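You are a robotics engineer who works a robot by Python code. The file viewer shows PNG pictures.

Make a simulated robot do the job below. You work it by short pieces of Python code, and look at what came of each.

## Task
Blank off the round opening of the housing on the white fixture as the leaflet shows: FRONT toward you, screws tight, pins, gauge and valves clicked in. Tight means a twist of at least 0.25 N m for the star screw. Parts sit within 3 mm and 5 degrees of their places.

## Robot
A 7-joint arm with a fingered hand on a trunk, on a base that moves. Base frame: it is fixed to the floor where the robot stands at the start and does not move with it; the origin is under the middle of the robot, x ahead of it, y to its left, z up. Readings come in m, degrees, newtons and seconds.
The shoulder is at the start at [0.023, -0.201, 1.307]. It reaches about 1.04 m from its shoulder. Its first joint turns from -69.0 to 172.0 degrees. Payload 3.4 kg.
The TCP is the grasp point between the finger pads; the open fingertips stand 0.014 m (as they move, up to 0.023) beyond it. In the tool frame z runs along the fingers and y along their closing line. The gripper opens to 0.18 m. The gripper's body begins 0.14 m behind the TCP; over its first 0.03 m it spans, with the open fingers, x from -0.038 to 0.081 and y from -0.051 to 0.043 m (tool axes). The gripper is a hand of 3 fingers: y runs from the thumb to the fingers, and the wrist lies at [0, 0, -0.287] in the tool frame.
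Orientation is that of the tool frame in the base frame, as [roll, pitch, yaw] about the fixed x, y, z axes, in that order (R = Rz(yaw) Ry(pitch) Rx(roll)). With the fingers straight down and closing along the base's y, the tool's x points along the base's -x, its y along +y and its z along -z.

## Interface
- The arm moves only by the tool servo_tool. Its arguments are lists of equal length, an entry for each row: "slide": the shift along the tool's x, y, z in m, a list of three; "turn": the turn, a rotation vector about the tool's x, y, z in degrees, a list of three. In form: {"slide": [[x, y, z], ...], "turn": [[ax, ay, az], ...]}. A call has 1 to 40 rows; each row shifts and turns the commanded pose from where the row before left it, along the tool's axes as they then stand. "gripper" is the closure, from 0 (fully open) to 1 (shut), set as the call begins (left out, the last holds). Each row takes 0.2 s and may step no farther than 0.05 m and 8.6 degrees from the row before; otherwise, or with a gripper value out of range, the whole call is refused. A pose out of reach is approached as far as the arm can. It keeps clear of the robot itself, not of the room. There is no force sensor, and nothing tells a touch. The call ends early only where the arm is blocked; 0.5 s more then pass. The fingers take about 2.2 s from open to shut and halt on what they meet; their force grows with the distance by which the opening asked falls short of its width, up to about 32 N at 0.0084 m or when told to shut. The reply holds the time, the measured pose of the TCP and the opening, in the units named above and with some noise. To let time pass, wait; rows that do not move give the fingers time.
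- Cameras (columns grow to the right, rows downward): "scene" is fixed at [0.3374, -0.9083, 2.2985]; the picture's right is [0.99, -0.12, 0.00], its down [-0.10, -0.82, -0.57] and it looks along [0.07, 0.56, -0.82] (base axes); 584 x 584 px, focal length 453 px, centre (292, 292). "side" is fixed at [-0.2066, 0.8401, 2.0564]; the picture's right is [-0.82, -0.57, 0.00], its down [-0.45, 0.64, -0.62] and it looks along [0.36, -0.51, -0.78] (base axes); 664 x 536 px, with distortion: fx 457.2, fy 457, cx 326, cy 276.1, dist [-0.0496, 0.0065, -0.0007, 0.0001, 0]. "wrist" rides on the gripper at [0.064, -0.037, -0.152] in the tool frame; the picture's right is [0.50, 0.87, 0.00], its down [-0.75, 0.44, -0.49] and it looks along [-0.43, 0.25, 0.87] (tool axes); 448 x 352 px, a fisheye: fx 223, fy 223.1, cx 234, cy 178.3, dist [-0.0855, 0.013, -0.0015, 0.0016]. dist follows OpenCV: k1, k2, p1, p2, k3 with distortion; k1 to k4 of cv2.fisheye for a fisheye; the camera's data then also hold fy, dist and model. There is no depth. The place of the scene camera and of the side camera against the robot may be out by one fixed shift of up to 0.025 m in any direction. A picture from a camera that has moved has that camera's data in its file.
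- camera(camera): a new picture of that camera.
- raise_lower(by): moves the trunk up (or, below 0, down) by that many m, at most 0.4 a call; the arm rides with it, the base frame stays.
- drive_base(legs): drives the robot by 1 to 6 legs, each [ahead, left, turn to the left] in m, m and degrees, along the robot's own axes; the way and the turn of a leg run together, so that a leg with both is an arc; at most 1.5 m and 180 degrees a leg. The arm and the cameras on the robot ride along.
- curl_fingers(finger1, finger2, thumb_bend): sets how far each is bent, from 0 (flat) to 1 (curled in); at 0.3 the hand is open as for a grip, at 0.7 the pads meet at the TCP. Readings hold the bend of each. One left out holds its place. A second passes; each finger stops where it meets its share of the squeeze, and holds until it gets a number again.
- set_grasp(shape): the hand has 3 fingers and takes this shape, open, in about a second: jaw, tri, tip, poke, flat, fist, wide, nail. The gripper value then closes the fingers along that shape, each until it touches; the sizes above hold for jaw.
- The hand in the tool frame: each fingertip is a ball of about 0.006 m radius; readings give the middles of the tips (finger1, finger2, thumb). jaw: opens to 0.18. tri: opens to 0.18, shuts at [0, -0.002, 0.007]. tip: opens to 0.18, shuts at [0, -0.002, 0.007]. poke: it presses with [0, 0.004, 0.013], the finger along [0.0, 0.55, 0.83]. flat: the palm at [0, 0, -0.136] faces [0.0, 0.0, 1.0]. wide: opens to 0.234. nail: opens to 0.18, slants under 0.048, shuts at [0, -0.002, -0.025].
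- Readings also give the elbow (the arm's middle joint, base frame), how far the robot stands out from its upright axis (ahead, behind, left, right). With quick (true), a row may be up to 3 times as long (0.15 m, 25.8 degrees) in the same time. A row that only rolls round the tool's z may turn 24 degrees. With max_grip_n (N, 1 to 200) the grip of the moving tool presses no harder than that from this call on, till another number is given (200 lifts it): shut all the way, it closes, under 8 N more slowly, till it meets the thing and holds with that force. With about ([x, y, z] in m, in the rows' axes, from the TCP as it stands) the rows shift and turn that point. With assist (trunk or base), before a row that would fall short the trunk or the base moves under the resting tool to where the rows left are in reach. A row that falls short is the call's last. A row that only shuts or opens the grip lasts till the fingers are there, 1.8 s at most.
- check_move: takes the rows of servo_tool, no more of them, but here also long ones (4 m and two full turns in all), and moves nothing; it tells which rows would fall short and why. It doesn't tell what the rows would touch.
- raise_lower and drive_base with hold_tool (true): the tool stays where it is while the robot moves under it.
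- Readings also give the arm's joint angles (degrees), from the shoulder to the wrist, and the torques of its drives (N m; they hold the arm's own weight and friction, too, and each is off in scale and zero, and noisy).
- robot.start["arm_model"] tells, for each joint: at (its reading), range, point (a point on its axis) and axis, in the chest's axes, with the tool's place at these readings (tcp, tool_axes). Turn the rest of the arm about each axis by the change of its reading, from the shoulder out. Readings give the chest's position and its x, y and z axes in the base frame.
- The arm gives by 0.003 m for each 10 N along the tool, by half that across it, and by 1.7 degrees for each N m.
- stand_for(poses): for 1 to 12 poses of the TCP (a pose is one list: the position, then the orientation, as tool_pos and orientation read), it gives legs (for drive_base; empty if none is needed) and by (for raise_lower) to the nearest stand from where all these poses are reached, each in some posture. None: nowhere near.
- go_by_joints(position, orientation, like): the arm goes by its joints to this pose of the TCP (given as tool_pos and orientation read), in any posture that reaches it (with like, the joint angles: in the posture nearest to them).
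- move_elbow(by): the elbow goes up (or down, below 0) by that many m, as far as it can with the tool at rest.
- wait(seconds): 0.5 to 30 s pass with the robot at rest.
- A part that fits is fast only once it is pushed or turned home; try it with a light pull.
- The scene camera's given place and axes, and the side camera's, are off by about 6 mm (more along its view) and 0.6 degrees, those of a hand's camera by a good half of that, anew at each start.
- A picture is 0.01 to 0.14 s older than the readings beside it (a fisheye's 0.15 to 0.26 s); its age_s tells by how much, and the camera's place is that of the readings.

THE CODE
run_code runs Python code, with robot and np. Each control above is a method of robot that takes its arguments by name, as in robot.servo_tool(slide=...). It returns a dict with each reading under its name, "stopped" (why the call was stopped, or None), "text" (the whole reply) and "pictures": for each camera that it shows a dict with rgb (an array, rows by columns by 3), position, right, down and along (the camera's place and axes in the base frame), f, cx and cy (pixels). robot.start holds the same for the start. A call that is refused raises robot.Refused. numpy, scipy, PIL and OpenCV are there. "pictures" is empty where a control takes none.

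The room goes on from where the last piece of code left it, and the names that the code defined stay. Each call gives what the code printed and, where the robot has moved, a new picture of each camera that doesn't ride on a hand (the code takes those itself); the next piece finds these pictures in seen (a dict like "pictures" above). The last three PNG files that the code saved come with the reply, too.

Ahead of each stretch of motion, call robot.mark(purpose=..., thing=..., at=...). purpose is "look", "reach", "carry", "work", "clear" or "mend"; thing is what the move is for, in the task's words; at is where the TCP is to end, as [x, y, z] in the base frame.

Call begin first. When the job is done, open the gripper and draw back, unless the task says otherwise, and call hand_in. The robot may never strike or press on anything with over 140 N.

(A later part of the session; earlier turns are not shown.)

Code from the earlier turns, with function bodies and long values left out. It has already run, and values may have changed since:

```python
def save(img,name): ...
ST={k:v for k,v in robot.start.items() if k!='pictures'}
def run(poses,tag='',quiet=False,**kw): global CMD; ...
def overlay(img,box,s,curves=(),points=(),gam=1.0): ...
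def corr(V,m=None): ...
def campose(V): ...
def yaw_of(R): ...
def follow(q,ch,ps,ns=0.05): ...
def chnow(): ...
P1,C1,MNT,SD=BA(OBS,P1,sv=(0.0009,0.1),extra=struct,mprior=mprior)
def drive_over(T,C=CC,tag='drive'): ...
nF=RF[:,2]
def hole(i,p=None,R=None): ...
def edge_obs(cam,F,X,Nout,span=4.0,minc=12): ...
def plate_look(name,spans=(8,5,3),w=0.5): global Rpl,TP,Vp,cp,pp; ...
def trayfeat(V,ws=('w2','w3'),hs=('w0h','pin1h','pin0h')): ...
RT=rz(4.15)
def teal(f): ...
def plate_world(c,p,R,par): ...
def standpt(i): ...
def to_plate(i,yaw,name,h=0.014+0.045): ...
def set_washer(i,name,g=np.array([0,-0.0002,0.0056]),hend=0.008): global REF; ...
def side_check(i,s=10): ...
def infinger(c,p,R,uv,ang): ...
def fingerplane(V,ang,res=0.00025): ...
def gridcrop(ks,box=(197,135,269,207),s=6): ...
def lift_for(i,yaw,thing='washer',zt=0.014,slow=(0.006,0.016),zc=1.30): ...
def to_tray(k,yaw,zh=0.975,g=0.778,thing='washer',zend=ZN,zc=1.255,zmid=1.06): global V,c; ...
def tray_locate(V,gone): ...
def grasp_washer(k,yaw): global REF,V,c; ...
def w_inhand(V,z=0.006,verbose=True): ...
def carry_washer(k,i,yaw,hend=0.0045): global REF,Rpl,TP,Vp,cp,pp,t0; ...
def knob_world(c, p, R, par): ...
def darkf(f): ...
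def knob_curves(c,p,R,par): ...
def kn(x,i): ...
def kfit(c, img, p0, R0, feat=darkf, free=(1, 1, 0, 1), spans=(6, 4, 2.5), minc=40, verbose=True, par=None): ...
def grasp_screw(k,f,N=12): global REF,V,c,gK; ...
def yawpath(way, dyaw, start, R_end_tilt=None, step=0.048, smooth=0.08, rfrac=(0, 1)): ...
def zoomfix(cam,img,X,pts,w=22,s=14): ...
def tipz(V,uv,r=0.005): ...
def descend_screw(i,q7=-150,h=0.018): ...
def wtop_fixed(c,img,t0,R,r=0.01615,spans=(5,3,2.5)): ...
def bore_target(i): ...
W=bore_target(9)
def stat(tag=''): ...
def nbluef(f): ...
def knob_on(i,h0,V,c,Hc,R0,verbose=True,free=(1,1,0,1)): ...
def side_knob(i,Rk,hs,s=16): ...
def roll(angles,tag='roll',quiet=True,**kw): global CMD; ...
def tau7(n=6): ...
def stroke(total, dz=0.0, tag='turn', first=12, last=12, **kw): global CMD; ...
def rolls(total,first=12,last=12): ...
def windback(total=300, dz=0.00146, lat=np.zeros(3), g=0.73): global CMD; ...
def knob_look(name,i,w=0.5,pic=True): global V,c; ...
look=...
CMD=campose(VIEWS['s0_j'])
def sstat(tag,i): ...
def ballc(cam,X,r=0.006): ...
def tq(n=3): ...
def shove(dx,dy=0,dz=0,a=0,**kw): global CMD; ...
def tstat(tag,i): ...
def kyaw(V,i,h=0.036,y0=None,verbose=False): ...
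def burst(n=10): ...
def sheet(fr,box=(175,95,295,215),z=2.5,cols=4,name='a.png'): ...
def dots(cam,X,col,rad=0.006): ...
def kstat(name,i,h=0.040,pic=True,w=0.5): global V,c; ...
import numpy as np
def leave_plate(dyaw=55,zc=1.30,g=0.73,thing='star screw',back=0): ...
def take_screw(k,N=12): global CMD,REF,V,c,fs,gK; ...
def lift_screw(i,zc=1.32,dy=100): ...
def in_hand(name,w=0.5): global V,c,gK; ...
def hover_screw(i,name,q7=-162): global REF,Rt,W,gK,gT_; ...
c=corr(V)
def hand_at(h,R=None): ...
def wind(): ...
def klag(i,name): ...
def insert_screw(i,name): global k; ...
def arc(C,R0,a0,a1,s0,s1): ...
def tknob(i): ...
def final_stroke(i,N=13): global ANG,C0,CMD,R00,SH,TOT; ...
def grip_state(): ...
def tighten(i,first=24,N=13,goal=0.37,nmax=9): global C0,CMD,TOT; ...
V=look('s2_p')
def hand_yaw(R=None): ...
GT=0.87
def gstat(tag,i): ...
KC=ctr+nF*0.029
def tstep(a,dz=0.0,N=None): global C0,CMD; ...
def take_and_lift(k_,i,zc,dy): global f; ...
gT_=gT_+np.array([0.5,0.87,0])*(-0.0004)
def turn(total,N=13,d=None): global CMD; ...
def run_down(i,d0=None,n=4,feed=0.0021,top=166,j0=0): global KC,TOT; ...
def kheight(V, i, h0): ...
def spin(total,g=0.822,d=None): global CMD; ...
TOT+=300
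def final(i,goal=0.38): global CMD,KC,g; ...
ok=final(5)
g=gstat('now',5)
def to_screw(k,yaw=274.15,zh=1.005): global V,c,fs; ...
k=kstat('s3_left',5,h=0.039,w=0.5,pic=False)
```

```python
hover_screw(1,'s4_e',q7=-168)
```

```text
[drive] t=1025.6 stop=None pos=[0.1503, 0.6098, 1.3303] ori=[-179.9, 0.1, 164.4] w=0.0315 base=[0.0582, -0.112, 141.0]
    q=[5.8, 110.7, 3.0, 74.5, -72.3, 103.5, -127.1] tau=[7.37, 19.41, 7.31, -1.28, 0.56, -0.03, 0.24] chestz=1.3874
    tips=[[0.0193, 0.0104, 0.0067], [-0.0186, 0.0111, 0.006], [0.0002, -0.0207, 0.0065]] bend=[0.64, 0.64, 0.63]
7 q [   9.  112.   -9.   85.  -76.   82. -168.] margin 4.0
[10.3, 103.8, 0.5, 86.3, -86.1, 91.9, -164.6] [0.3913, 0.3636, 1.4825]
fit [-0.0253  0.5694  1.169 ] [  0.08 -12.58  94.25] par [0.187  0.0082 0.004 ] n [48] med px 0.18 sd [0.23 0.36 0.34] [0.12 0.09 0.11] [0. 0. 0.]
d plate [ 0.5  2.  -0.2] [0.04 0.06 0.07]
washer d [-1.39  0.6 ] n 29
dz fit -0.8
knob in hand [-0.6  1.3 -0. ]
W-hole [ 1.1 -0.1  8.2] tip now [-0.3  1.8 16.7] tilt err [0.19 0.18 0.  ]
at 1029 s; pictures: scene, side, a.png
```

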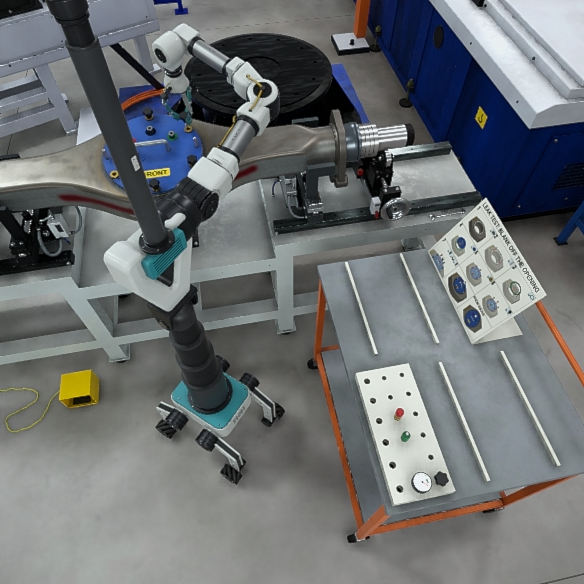

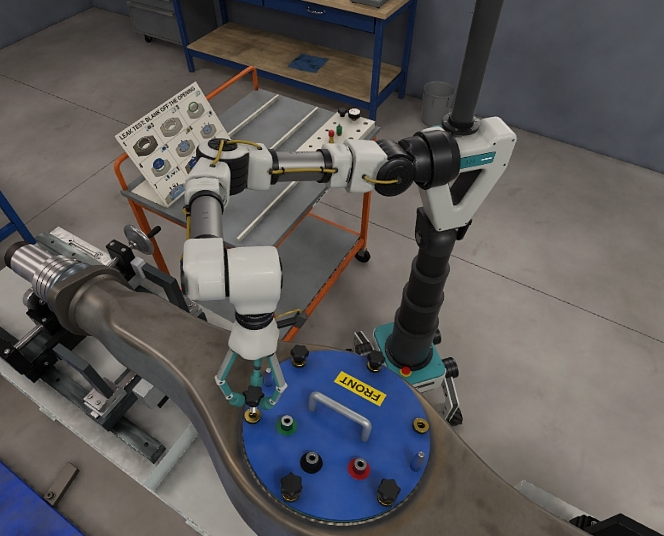

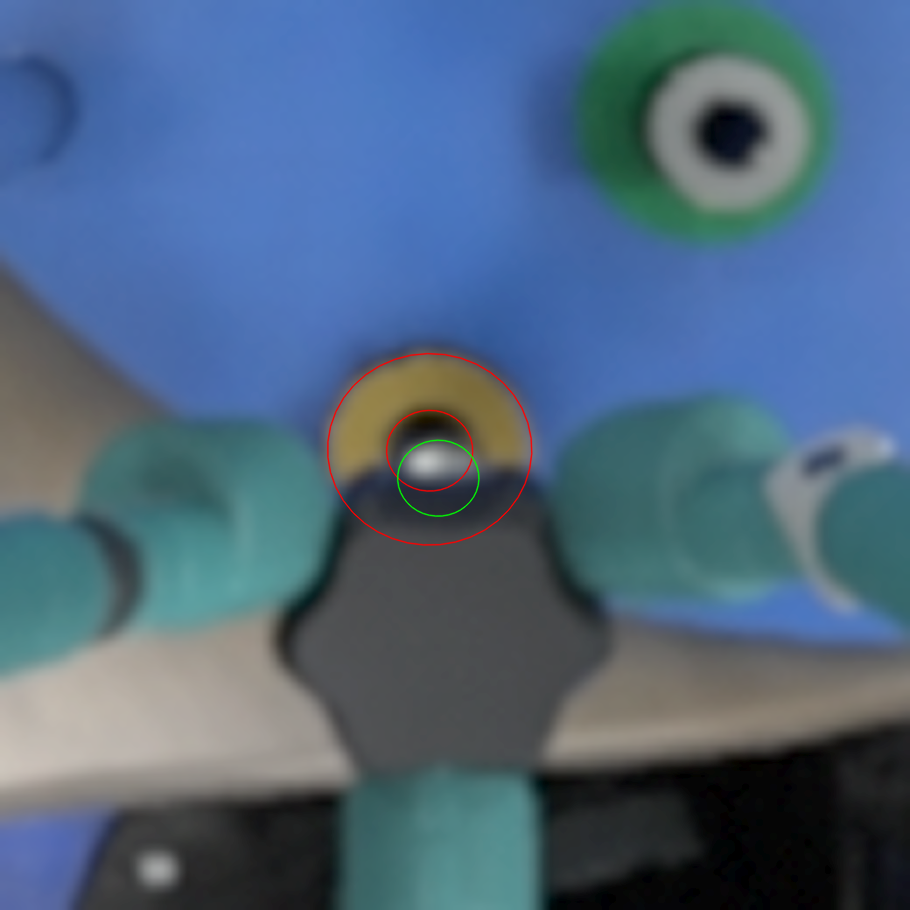

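```python
gT_=gT_+np.array([0.5,0.87,0])*(-0.0004)
insert_screw(1,'s4_g')
print('knob in hand',((k[3][0]-campose(V)[0])@campose(V)[1]*1000).round(1))
```

```text
in F [-0.1  0.1  0.1] M [0.03 0.03 0.02] tip meas [-0.1 -0.2 -1.5] cmd -2.0 w 0.0312 q7 -165.1 tau7 0.24
in F [0.4 0.8 0.2] M [-0.02 -0.01 -0.04] tip meas [ 0.5 -0.2 -4.8] cmd -7.0 w 0.0279 q7 -165.1 tau7 0.17
r [0.0181 0.0186 0.0198]
s4_g Ftool [ 0.   0.2 -0.4] pos tool [  0.1   1.  -47. ] w 0.0493 q7 -165.0 tau7 0.2 tips [[27, 15, 7], [-27, 15, 7], [0, -30, 7]] t 1032.9
  knob yaw 26.7 hand yaw 26.9 n 53 zfree [-0.3 -1.1 46.5]
knob in hand [ 0.2 -0.3 -3.4]
at 1033 s; pictures: scene, side, a.png
```

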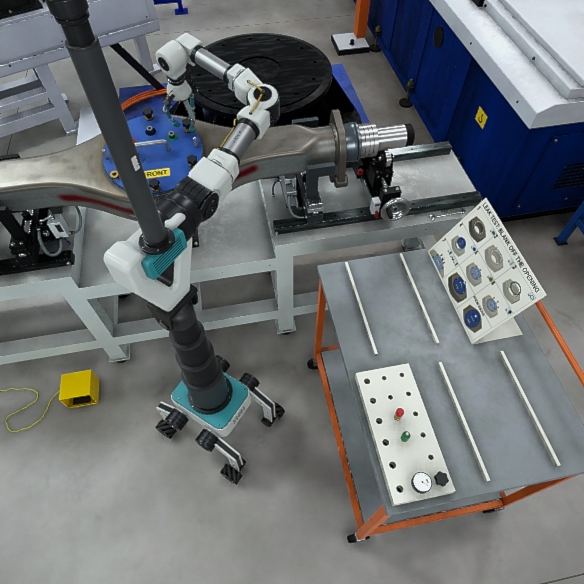

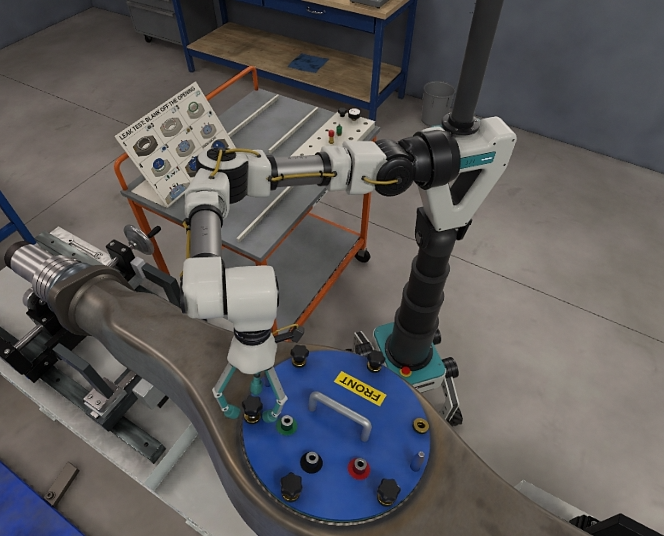

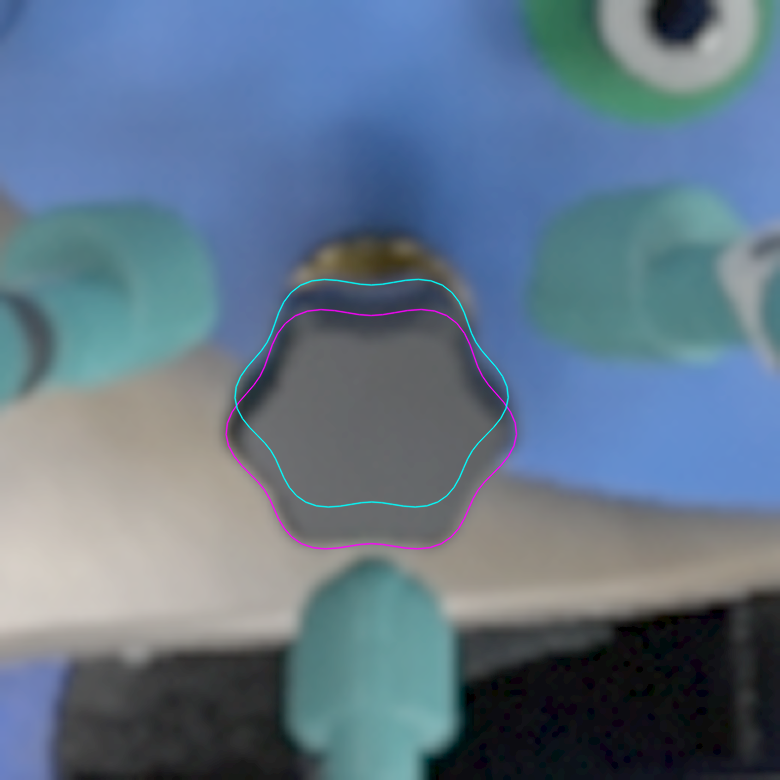

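```python
def spin_down(i,name,d0=None):
    global TOT,k
    a=166-ST['joint angles'][6]; dh=spin(a,d=d0); TOT=a-5
    for j,a in enumerate((300,300,300,240)):
        if abs(dh)>0.006 or ST['stopped'] or ST['joint torques'][6]>0.42: print('CHECK'); return False
        windback(a,dz=0.0021,g=0.745); dh=spin(a); TOT+=a
    k=kstat(name,i,h=(W-hole(i))@nF+0.0298); print(TOT,(CMD[0]-W)@nF); return True
spin_down(1,'s4_n')
```

```text
spin over cmd 3.8 F [0.1 1.6 0.8] r [21.8 20.6 20.5] ang [ 31. 147. -90.] w 0.031 q7 165.7 t7 0.27
spin over cmd 0.9 F [2.1 0.  4.4] r [22.7 22.7 22.3] ang [ 29. 152. -90.] w 0.035 q7 165.7 t7 0.2
spin over cmd -0.0 F [-0.9 -0.5  3. ] r [23.4 23.1 21.8] ang [ 32. 150. -90.] w 0.036 q7 166.1 t7 0.19
spin over cmd -0.3 F [2.  0.7 7. ] r [23.3 21.6 22.6] ang [ 30. 151. -91.] w 0.0342 q7 165.6 t7 0.29
spin over cmd 8.8 F [ -1.7   0.6 -10.2] r [19.6 20.2 21. ] ang [ 32. 149. -91.] w 0.0343 q7 166.1 t7 0.24
s4_n Ftool [ -1.1   0.5 -11.9] pos tool [ -0.9   0.1 -46.4] w 0.0333 q7 165.8 tau7 0.25 tips [[16, 10, 7], [-17, 10, 6], [0, -21, 6]] t 1073.4
  knob yaw 59.8 hand yaw 55.5 n 34 zfree [-1.2 -0.9 42.3]
1466.0 0.02859999999999954
at 1074 s; pictures: scene, side, a.png
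```

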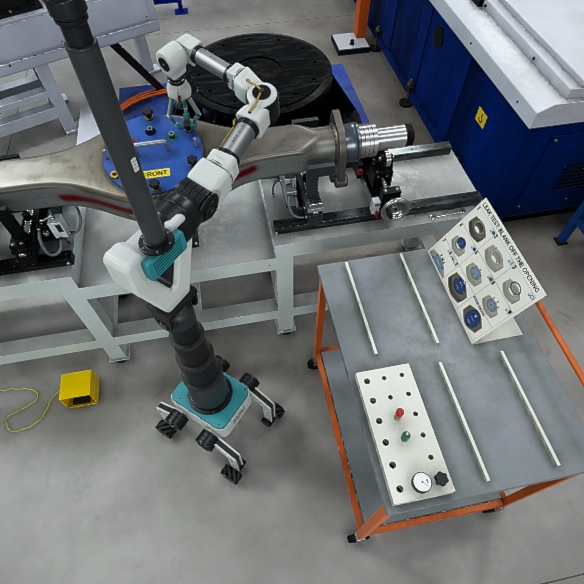

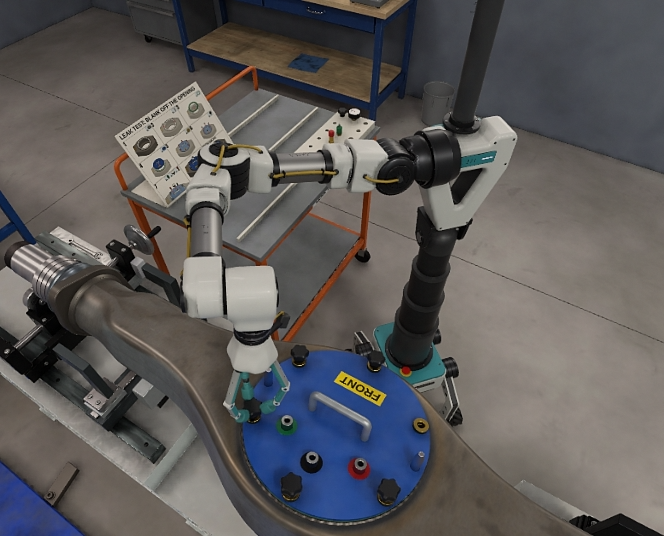

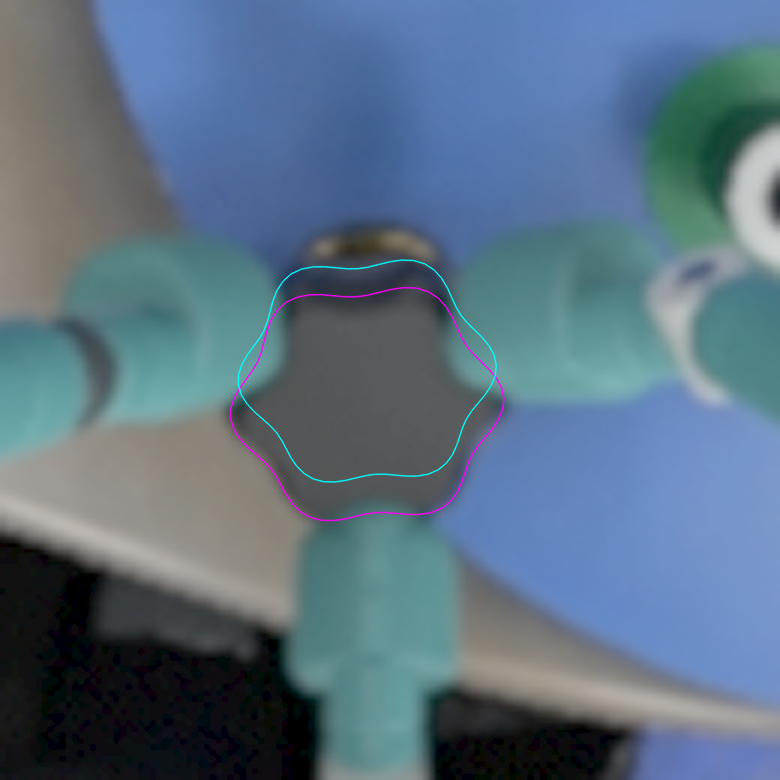

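```python
windback(124,dz=(CMD[0]-W)@nF-0.0245,g=0.73); REF=dict(ST)
ok=final(1); print(ok)
k=kstat('s4_o',1,h=0.0385); g=gstat('now',1)
```

```text
closed h 35.2 knob xy [-1.5 -0.9] r [19.8 18.8 19. ] lag [-0. -3.  4.] F [-1.4  0.8 15.7] w 0.0302 q7 41.6 t7 0.15 twist -0.10
12 h 33.6 knob xy [ 0.4 -2.3] r [18.5 18.9 17.5] lag [ -0. -14.  -2.] F [ 1.5  1.  19. ] w 0.0324 q7 53.2 t7 0.3 twist 0.04
29 h 31.5 knob xy [ 1.2 -0.1] r [18.8 18.  19.2] lag [-10.  -9.  -2.] F [ 3.7  2.  16.7] w 0.0318 q7 70.1 t7 0.36 twist 0.10
49 h 27.8 knob xy [ 3.  -0.7] r [18.4 19.4 18.1] lag [-16. -16. -10.] F [10.1  2.3 13.1] w 0.0314 q7 90.3 t7 0.49 twist 0.22
61 h 28.3 knob xy [5.4 0.4] r [18.2 19.2 19.8] lag [-24. -14. -17.] F [15.1  1.9 12.2] w 0.0307 q7 102.1 t7 0.55 twist 0.29
73 h 26.9 knob xy [5.9 2.3] r [18.8 19.2 20.1] lag [-41. -18. -17.] F [18.1  1.9 11.8] w 0.0302 q7 113.8 t7 0.64 twist 0.42
True
s4_o Ftool [-16.5  -2.6 -12.1] pos tool [ -6.6  -2.5 -35.2] w 0.03 q7 114.0 tau7 0.64 tips [[24, -1, 5], [-7, 16, 5], [0, -17, 5]] t 1086.7
  knob yaw 21.4 hand yaw 47.4 n 33 zfree [ 0.2 -1.7 41.8]
now h 27.0 knob xy [5.6 2. ] r [19.1 19.1 19.8] lag [-40. -19. -17.] F [16.5  2.6 12.1] w 0.03 q7 114.0 t7 0.64 twist 0.40
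at 1087 s; pictures: scene, side, a.png
```

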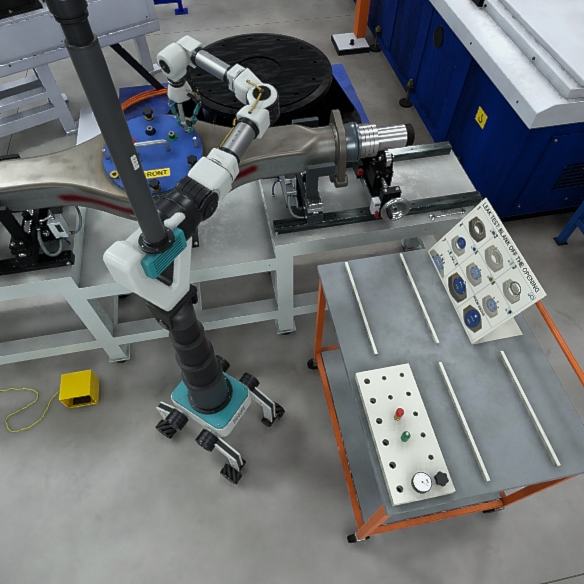

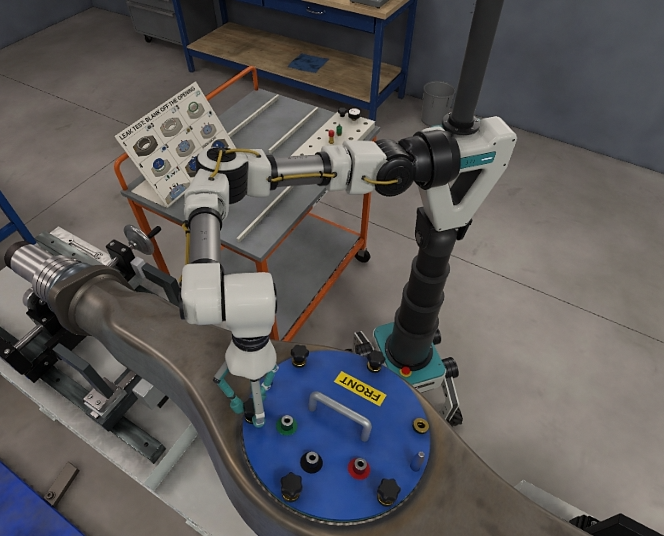

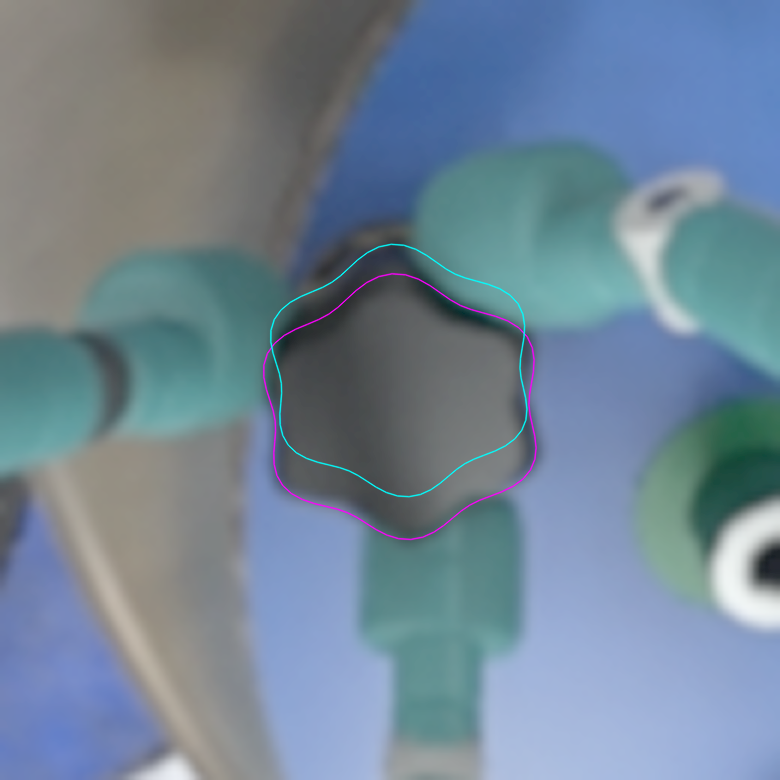

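```python
roll([12.0]); g=gstat('85',1); print(klag(1,'x'))
leave_plate(dyaw=66,zc=1.31,back=8); print(ST['tool_pos'],ST['joint angles'],ST['grip_width'])
k=kstat('s4_left',1,h=0.039,w=0.5,pic=False)
to_screw('s5',274.15)
```

```text
85 h 26.8 knob xy [8.  1.9] r [18.5 21.2 20.1] lag [-49. -21. -24.] F [20.5  1.5 10.2] w 0.0293 q7 126.0 t7 0.69 twist 0.46
(18.5, 35.7)
[0.1535, 0.6084, 1.3109] [8.4, 108.8, 0.2, 76.0, -73.5, 102.6, 52.2] 0.0489
s4_left Ftool [ 0.2 -0.2 -1. ] pos tool [  52.1   40.  -123.4] w 0.0489 q7 52.2 tau7 0.23 tips [[27, 15, 7], [-26, 16, 7], [-1, -31, 7]] t 1094.8
  knob yaw 18.7 hand yaw 41.0 n 30 zfree [ 1.9 -3.6 45.2]
[drive] t=1100.2 stop=None pos=[0.7881, -0.6637, 1.3104] ori=[179.9, 0.0, -134.2] w=0.0489 base=[0.2051, -0.2265, 21.7]
    q=[8.1, 109.0, 0.3, 76.4, -73.5, 102.5, 52.6] tau=[7.54, 19.65, 6.69, -1.59, 0.36, 0.19, 0.17] chestz=1.3879
    tips=[[0.0273, 0.0151, 0.007], [-0.0265, 0.0164, 0.0068], [-0.0008, -0.0314, 0.007]] bend=[0.59, 0.59, 0.59]
dy 48.3 q [ 17.  96. -38.  82. -81.  69.   5.] margin 15.9
knob [ 0.784  -0.67    0.9609] d [-0.69  1.79 -0.  ] yaw -0.3 n 72 med px 0.21
hand [ 0.7845 -0.6712  1.0059] [21.3, 96.1, -42.2, 83.6, -81.9, 69.8, 6.5] elbow [0.4533, -0.758, 1.4137]
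at 1103 s; pictures: scene, side, a.png
```

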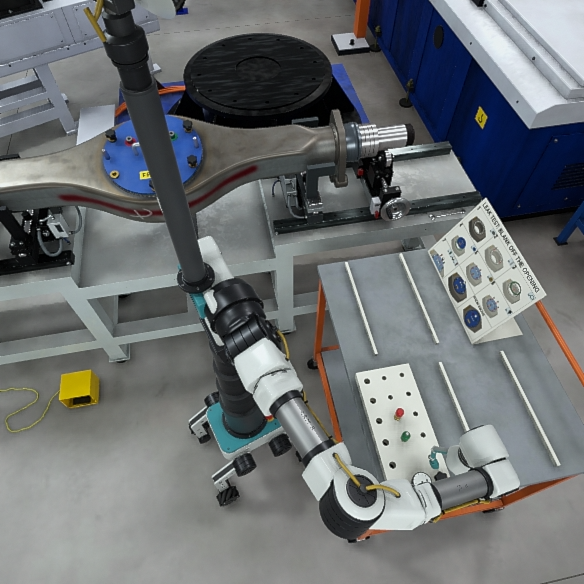

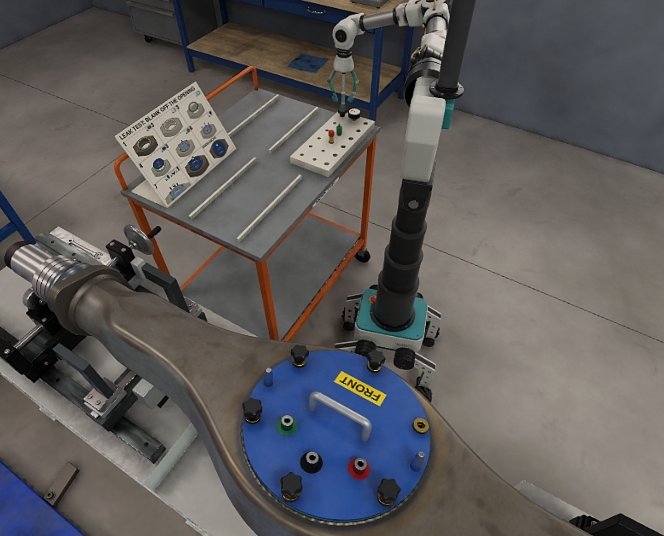

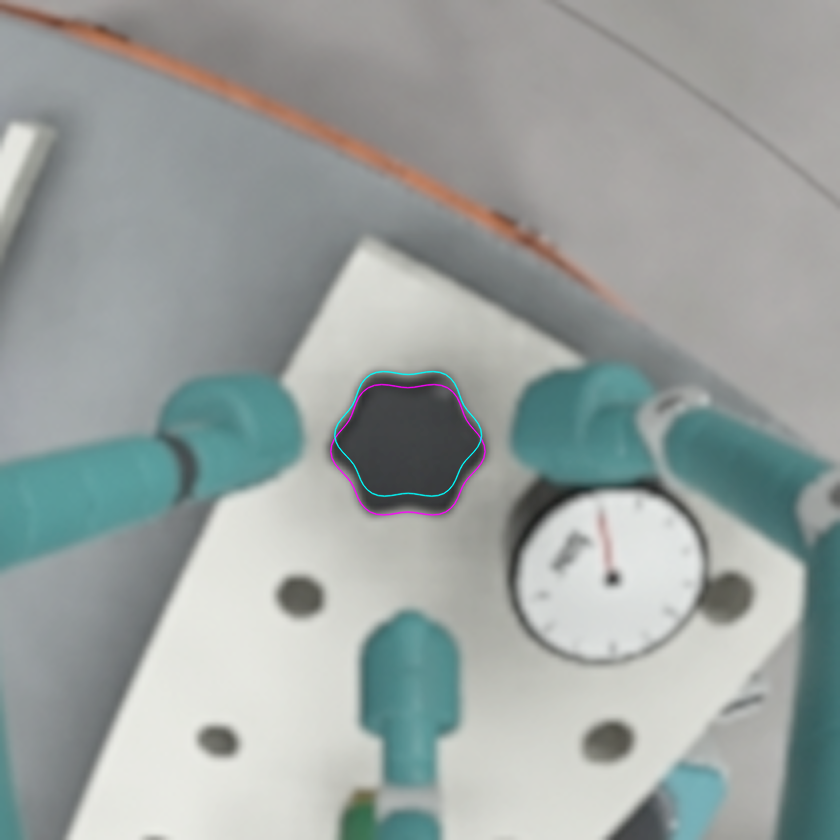

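```python
take_and_lift('s5',7,1.33,100)
```

```text
knob [ 0.7851 -0.6718  0.9609] d [ 0.95 -1.93 -0.  ] yaw 0.6 n 61 med px 0.26
offset [ 0.8 -0.7  1. ]
0.0321 [0.0203 0.0216 0.0201] [-0.29 -0.22  1.12  0.03  0.01  0.04]
0.0321 [[0.0185, 0.0109, 0.0073], [-0.0185, 0.0111, 0.0069], [0.0003, -0.0201, 0.0058]] [-0.26 -0.12  0.35  0.03  0.02  0.05]
knob [ 0.7854 -0.6719  0.9609] d [ 0.29 -0.06 -0.  ] yaw 0.3 n 33 med px 0.31
knob top in hand [-1.   0.9 -1.6]
17 [0.7874, -0.6588, 1.3323] [6.1, 111.8, 2.3, 75.4, -71.4, 103.4, -95.6] 0.0324 [0.02   0.0216 0.0208] [0.4495, -0.7325, 1.5335]
knob in hand [-1.8  0.8 -0. ]
at 1112 s; pictures: scene, side, b.png, a.png
```

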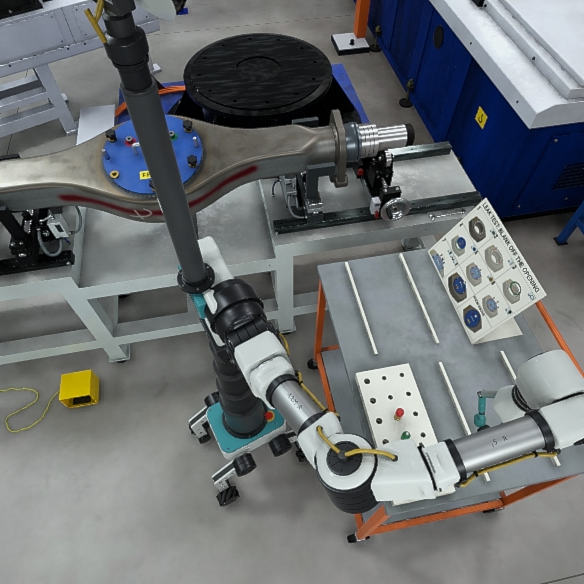

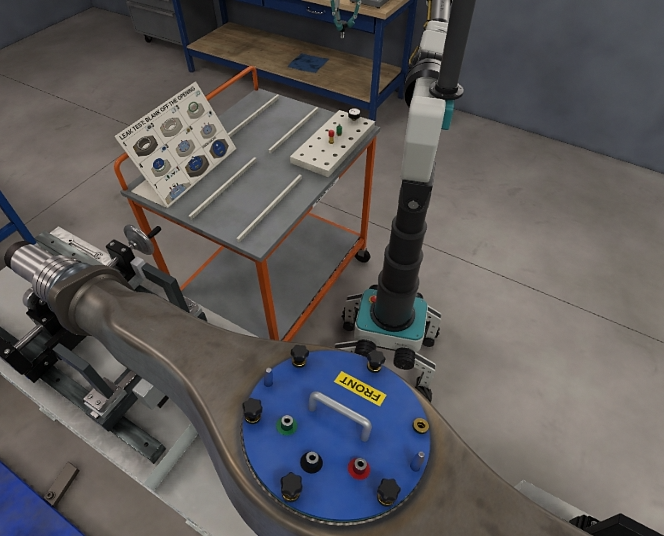

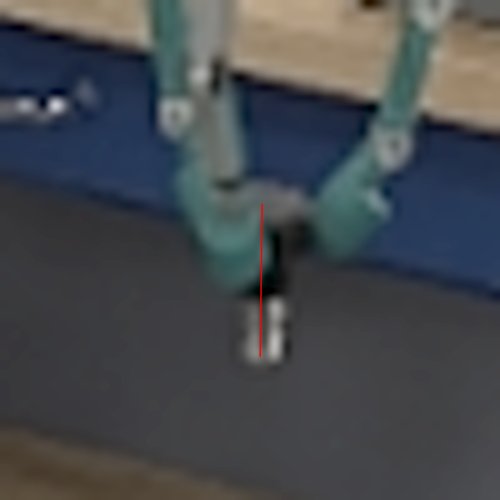

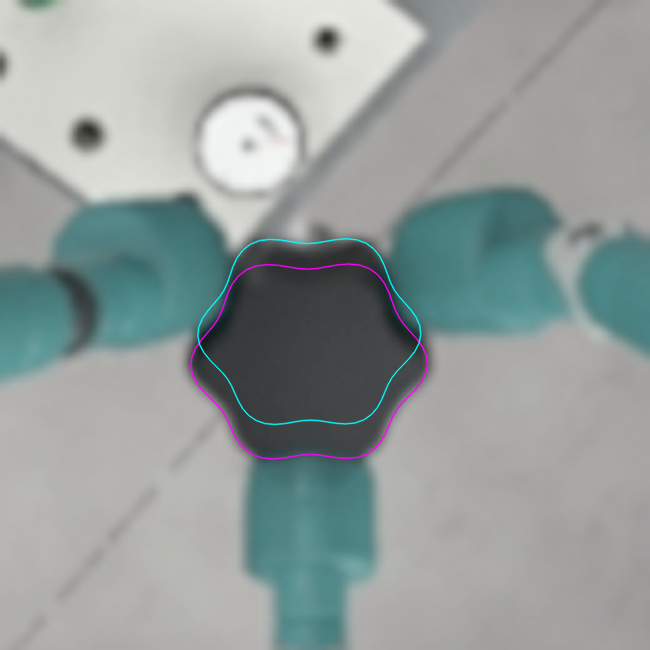

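```python
hover_screw(7,'s5_e',q7=-168)
```

```text
[drive] t=1118.7 stop=None pos=[-0.1604, 0.4576, 1.3323] ori=[179.8, 0.1, 161.3] w=0.0325 base=[0.0987, -0.2152, 169.2]
    q=[6.4, 111.6, 2.3, 75.4, -71.5, 103.4, -95.6] tau=[7.53, 18.67, 7.24, -1.71, 0.56, 0.02, 0.27] chestz=1.3864
    tips=[[0.0174, 0.0095, 0.0068], [-0.0188, 0.0111, 0.0059], [0.0001, -0.0202, 0.0061]] bend=[0.64, 0.63, 0.63]
11 q [  14.  116.  -20.   94.  -77.   80. -168.] margin 4.0
[22.9, 105.1, -15.7, 94.5, -88.1, 93.1, -165.2] [0.1931, 0.3515, 1.4831]
fit [-0.0255  0.5691  1.1718] [  0.15 -12.49  94.24] par [0.187  0.0082 0.004 ] n [91] med px 0.14 sd [0.16 0.15 0.22] [0.1  0.09 0.09] [0. 0. 0.]
d plate [0.4 1.8 2.6] [0.1  0.15 0.05]
washer d [-1.93 -0.57] n 31
dz fit 2.6
knob in hand [-1.2  1.  -0. ]
W-hole [ 0.8 -1.   9.9] tip now [-0.3  0.1 16.9] tilt err [0.02 0.15 0.  ]
at 1123 s; pictures: scene, side, a.png
```

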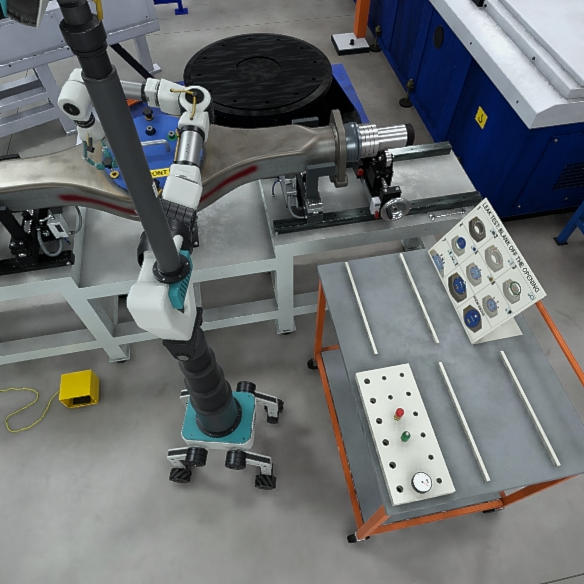

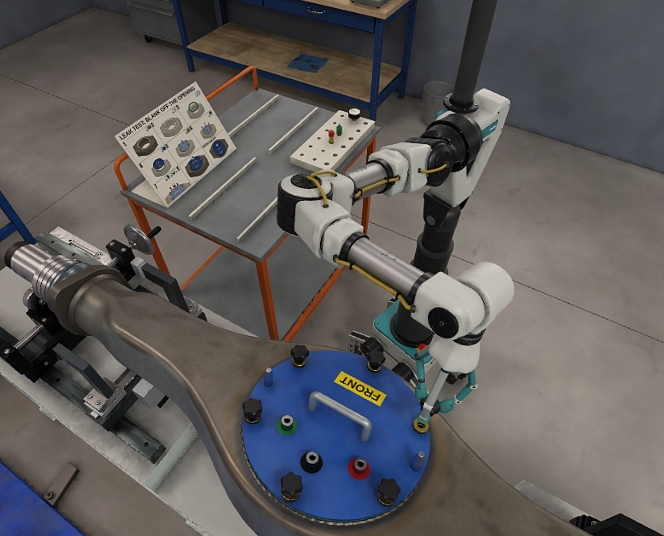

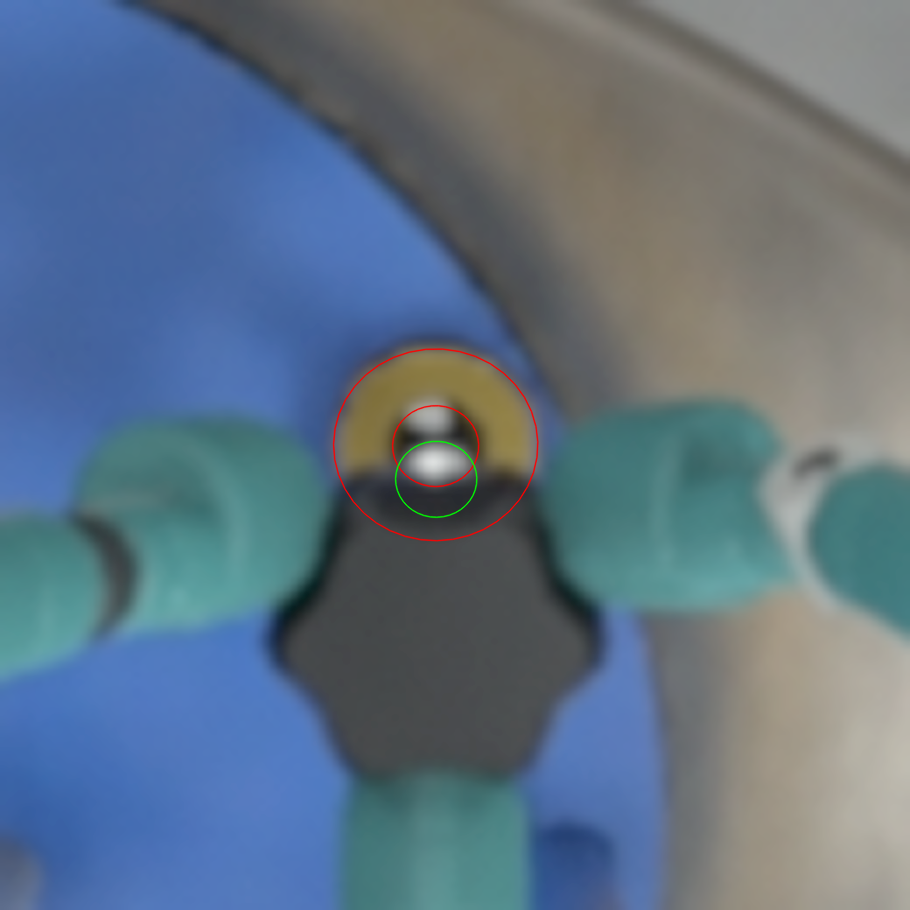

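```python
insert_screw(7,'s5_g')
print('knob in hand',((k[3][0]-campose(V)[0])@campose(V)[1]*1000).round(1))
```

```text
in F [ 0.3 -0.2 -0.1] M [-0.01  0.03  0.02] tip meas [ 0.7  0.7 -2.8] cmd -2.0 w 0.0326 q7 -165.4 tau7 0.23
in F [-0.2  0.6  0.1] M [ 0.    0.05 -0.  ] tip meas [ 0.8  0.  -6.8] cmd -7.0 w 0.0286 q7 -165.5 tau7 0.21
r [0.0174 0.0188 0.0179]
s5_g Ftool [-0.1  0.2 -0.1] pos tool [ -1.4   0.9 -47.1] w 0.048 q7 -165.5 tau7 0.19 tips [[27, 16, 7], [-27, 14, 8], [0, -31, 8]] t 1127.2
  knob yaw 58.5 hand yaw 59.3 n 59 zfree [ 0.9 -0.5 48.4]
knob in hand [-0.  -0.2 -2.7]
at 1127 s; pictures: scene, side, a.png
```

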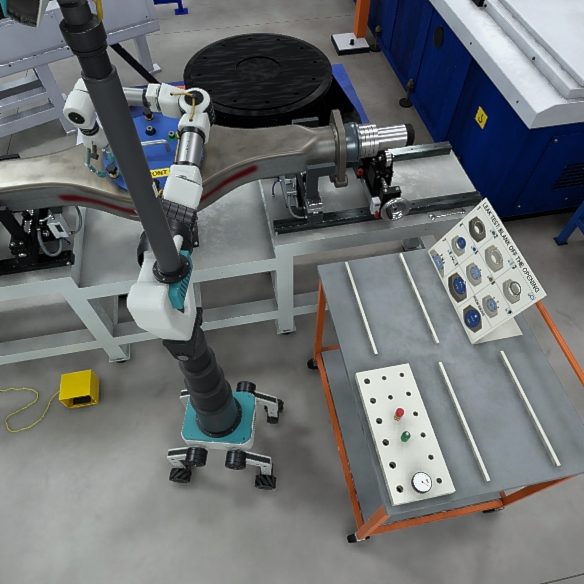

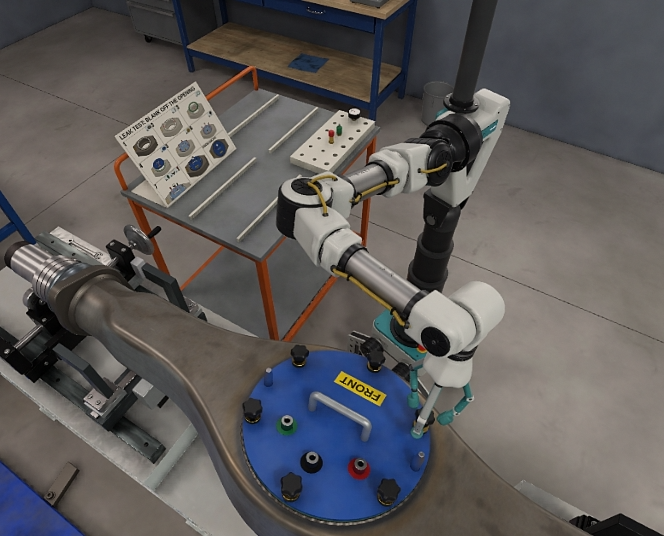

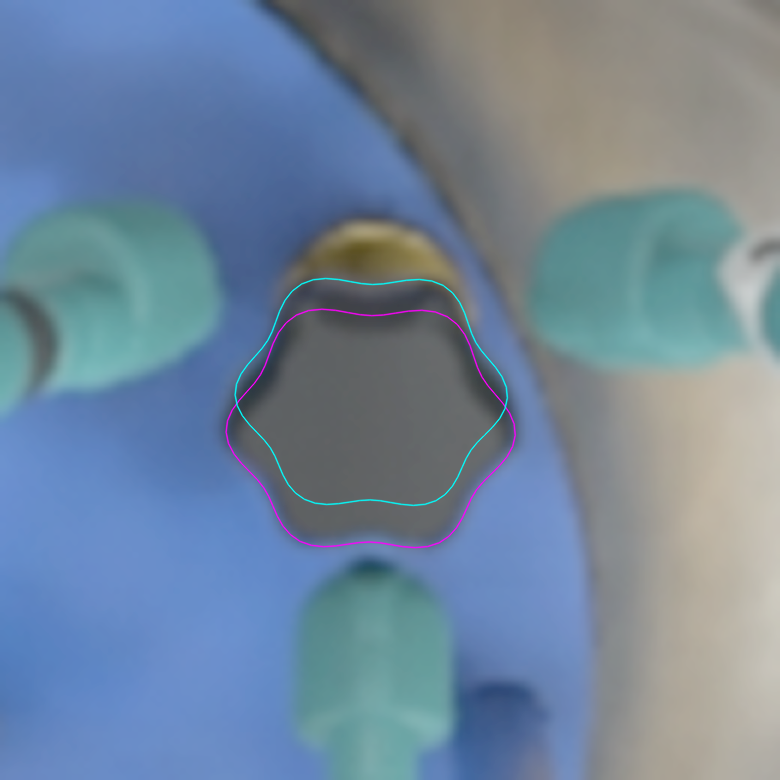

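```python
spin_down(7,'s5_n')
```

```text
spin over cmd -0.0 F [-1.8  0.5  0.1] r [23.7 21.9 20.6] ang [ 30. 148. -90.] w 0.0308 q7 165.5 t7 0.16
spin over cmd 0.3 F [-0.  -1.7  2.2] r [24.4 23.9 23.5] ang [ 30. 153. -90.] w 0.0352 q7 165.8 t7 0.2
spin over cmd -1.3 F [0.5 0.5 4.3] r [22.4 23.5 23. ] ang [ 29. 149. -90.] w 0.0361 q7 166.0 t7 0.22
spin over cmd -2.1 F [ 0.9 -2.1  3. ] r [22.8 23.7 24.3] ang [ 32. 153. -90.] w 0.0351 q7 166.3 t7 0.25
spin over cmd 5.8 F [ -2.7  -1.1 -10. ] r [20.2 19.8 21.1] ang [ 30. 148. -90.] w 0.0329 q7 166.1 t7 0.25
s5_n Ftool [-1.2 -0.7 -7.2] pos tool [ -0.3   0.8 -42.3] w 0.0321 q7 165.8 tau7 0.18 tips [[18, 10, 6], [-18, 11, 7], [0, -22, 7]] t 1167.0
  knob yaw 34.9 hand yaw 27.9 n 41 zfree [ 0.5 -0.6 40.5]
1466.5 0.02859999999999954
at 1167 s; pictures: scene, side, a.png
```

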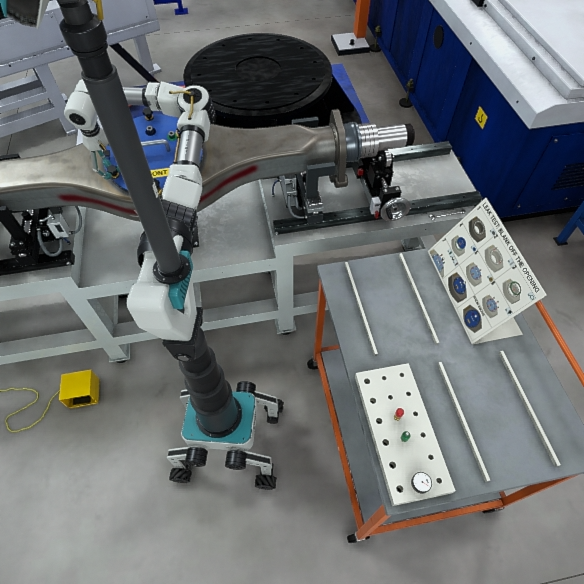

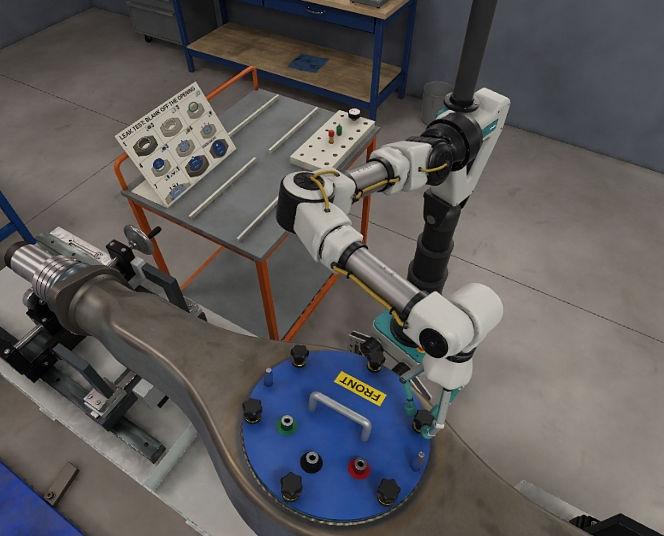

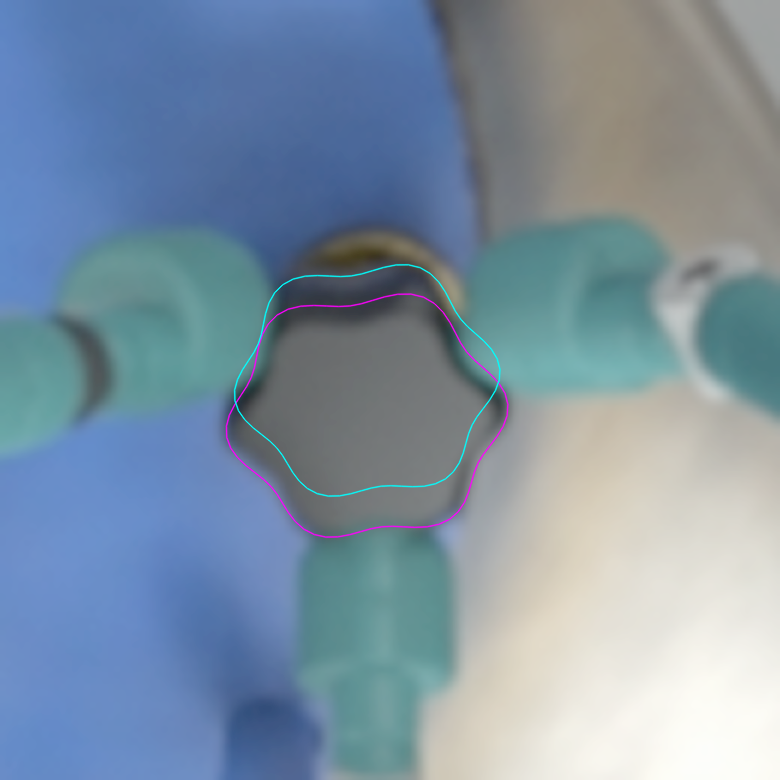

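```python
windback(126,dz=(CMD[0]-W)@nF-0.024,g=0.73); REF=dict(ST)
ok=final(7,goal=0.41); print(ok)
k=kstat('s5_o',7,h=0.0392); g=gstat('now',7)
```

```text
closed h 33.4 knob xy [-0.5  0.2] r [18.8 18.2 19.5] lag [1. 0. 3.] F [-2.7  1.4 16.2] w 0.0311 q7 39.7 t7 0.14 twist -0.11
12 h 31.5 knob xy [ 1.4 -1.1] r [20.2 18.9 18. ] lag [-3. -7. -4.] F [ 1.4  2.3 19.4] w 0.0316 q7 51.2 t7 0.33 twist 0.07
29 h 28.9 knob xy [ 5.1 -0.4] r [17.4 20.3 19.3] lag [ -5.  -3. -15.] F [ 4.2  2.9 17.5] w 0.0309 q7 68.0 t7 0.35 twist 0.08
49 h 27.0 knob xy [5.3 0.6] r [17.4 19.3 19.3] lag [-18. -10. -18.] F [ 9.7  3.1 15.8] w 0.0297 q7 87.9 t7 0.52 twist 0.25
61 h 25.5 knob xy [8.7 0.5] r [15.4 21.9 19.7] lag [-27.  -8. -28.] F [11.9  3.4 14.5] w 0.0292 q7 99.9 t7 0.55 twist 0.27
73 h 25.0 knob xy [7.8 1. ] r [17.7 19.5 19.8] lag [-40. -21. -25.] F [16.   3.7 12.8] w 0.0283 q7 111.9 t7 0.65 twist 0.38
85 h 23.6 knob xy [9.6 0.7] r [16.  20.7 19.1] lag [-51. -23. -29.] F [20.7  3.5 10.9] w 0.0269 q7 123.7 t7 0.71 twist 0.44
True
s5_o Ftool [-19.3  -4.2 -11.3] pos tool [ -9.2  -1.7 -34. ] w 0.0263 q7 124.0 tau7 0.74 tips [[24, -5, 5], [-3, 17, 5], [0, -16, 6]] t 1180.8
  knob yaw 56.0 hand yaw 9.8 n 36 zfree [ 1.5 -2.  41.7]
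now h 24.1 knob xy [9.2 0.5] r [16.3 20.5 18.8] lag [-50. -23. -29.] F [19.3  4.2 11.3] w 0.0263 q7 124.0 t7 0.74 twist 0.46
at 1181 s; pictures: scene, side, a.png
```

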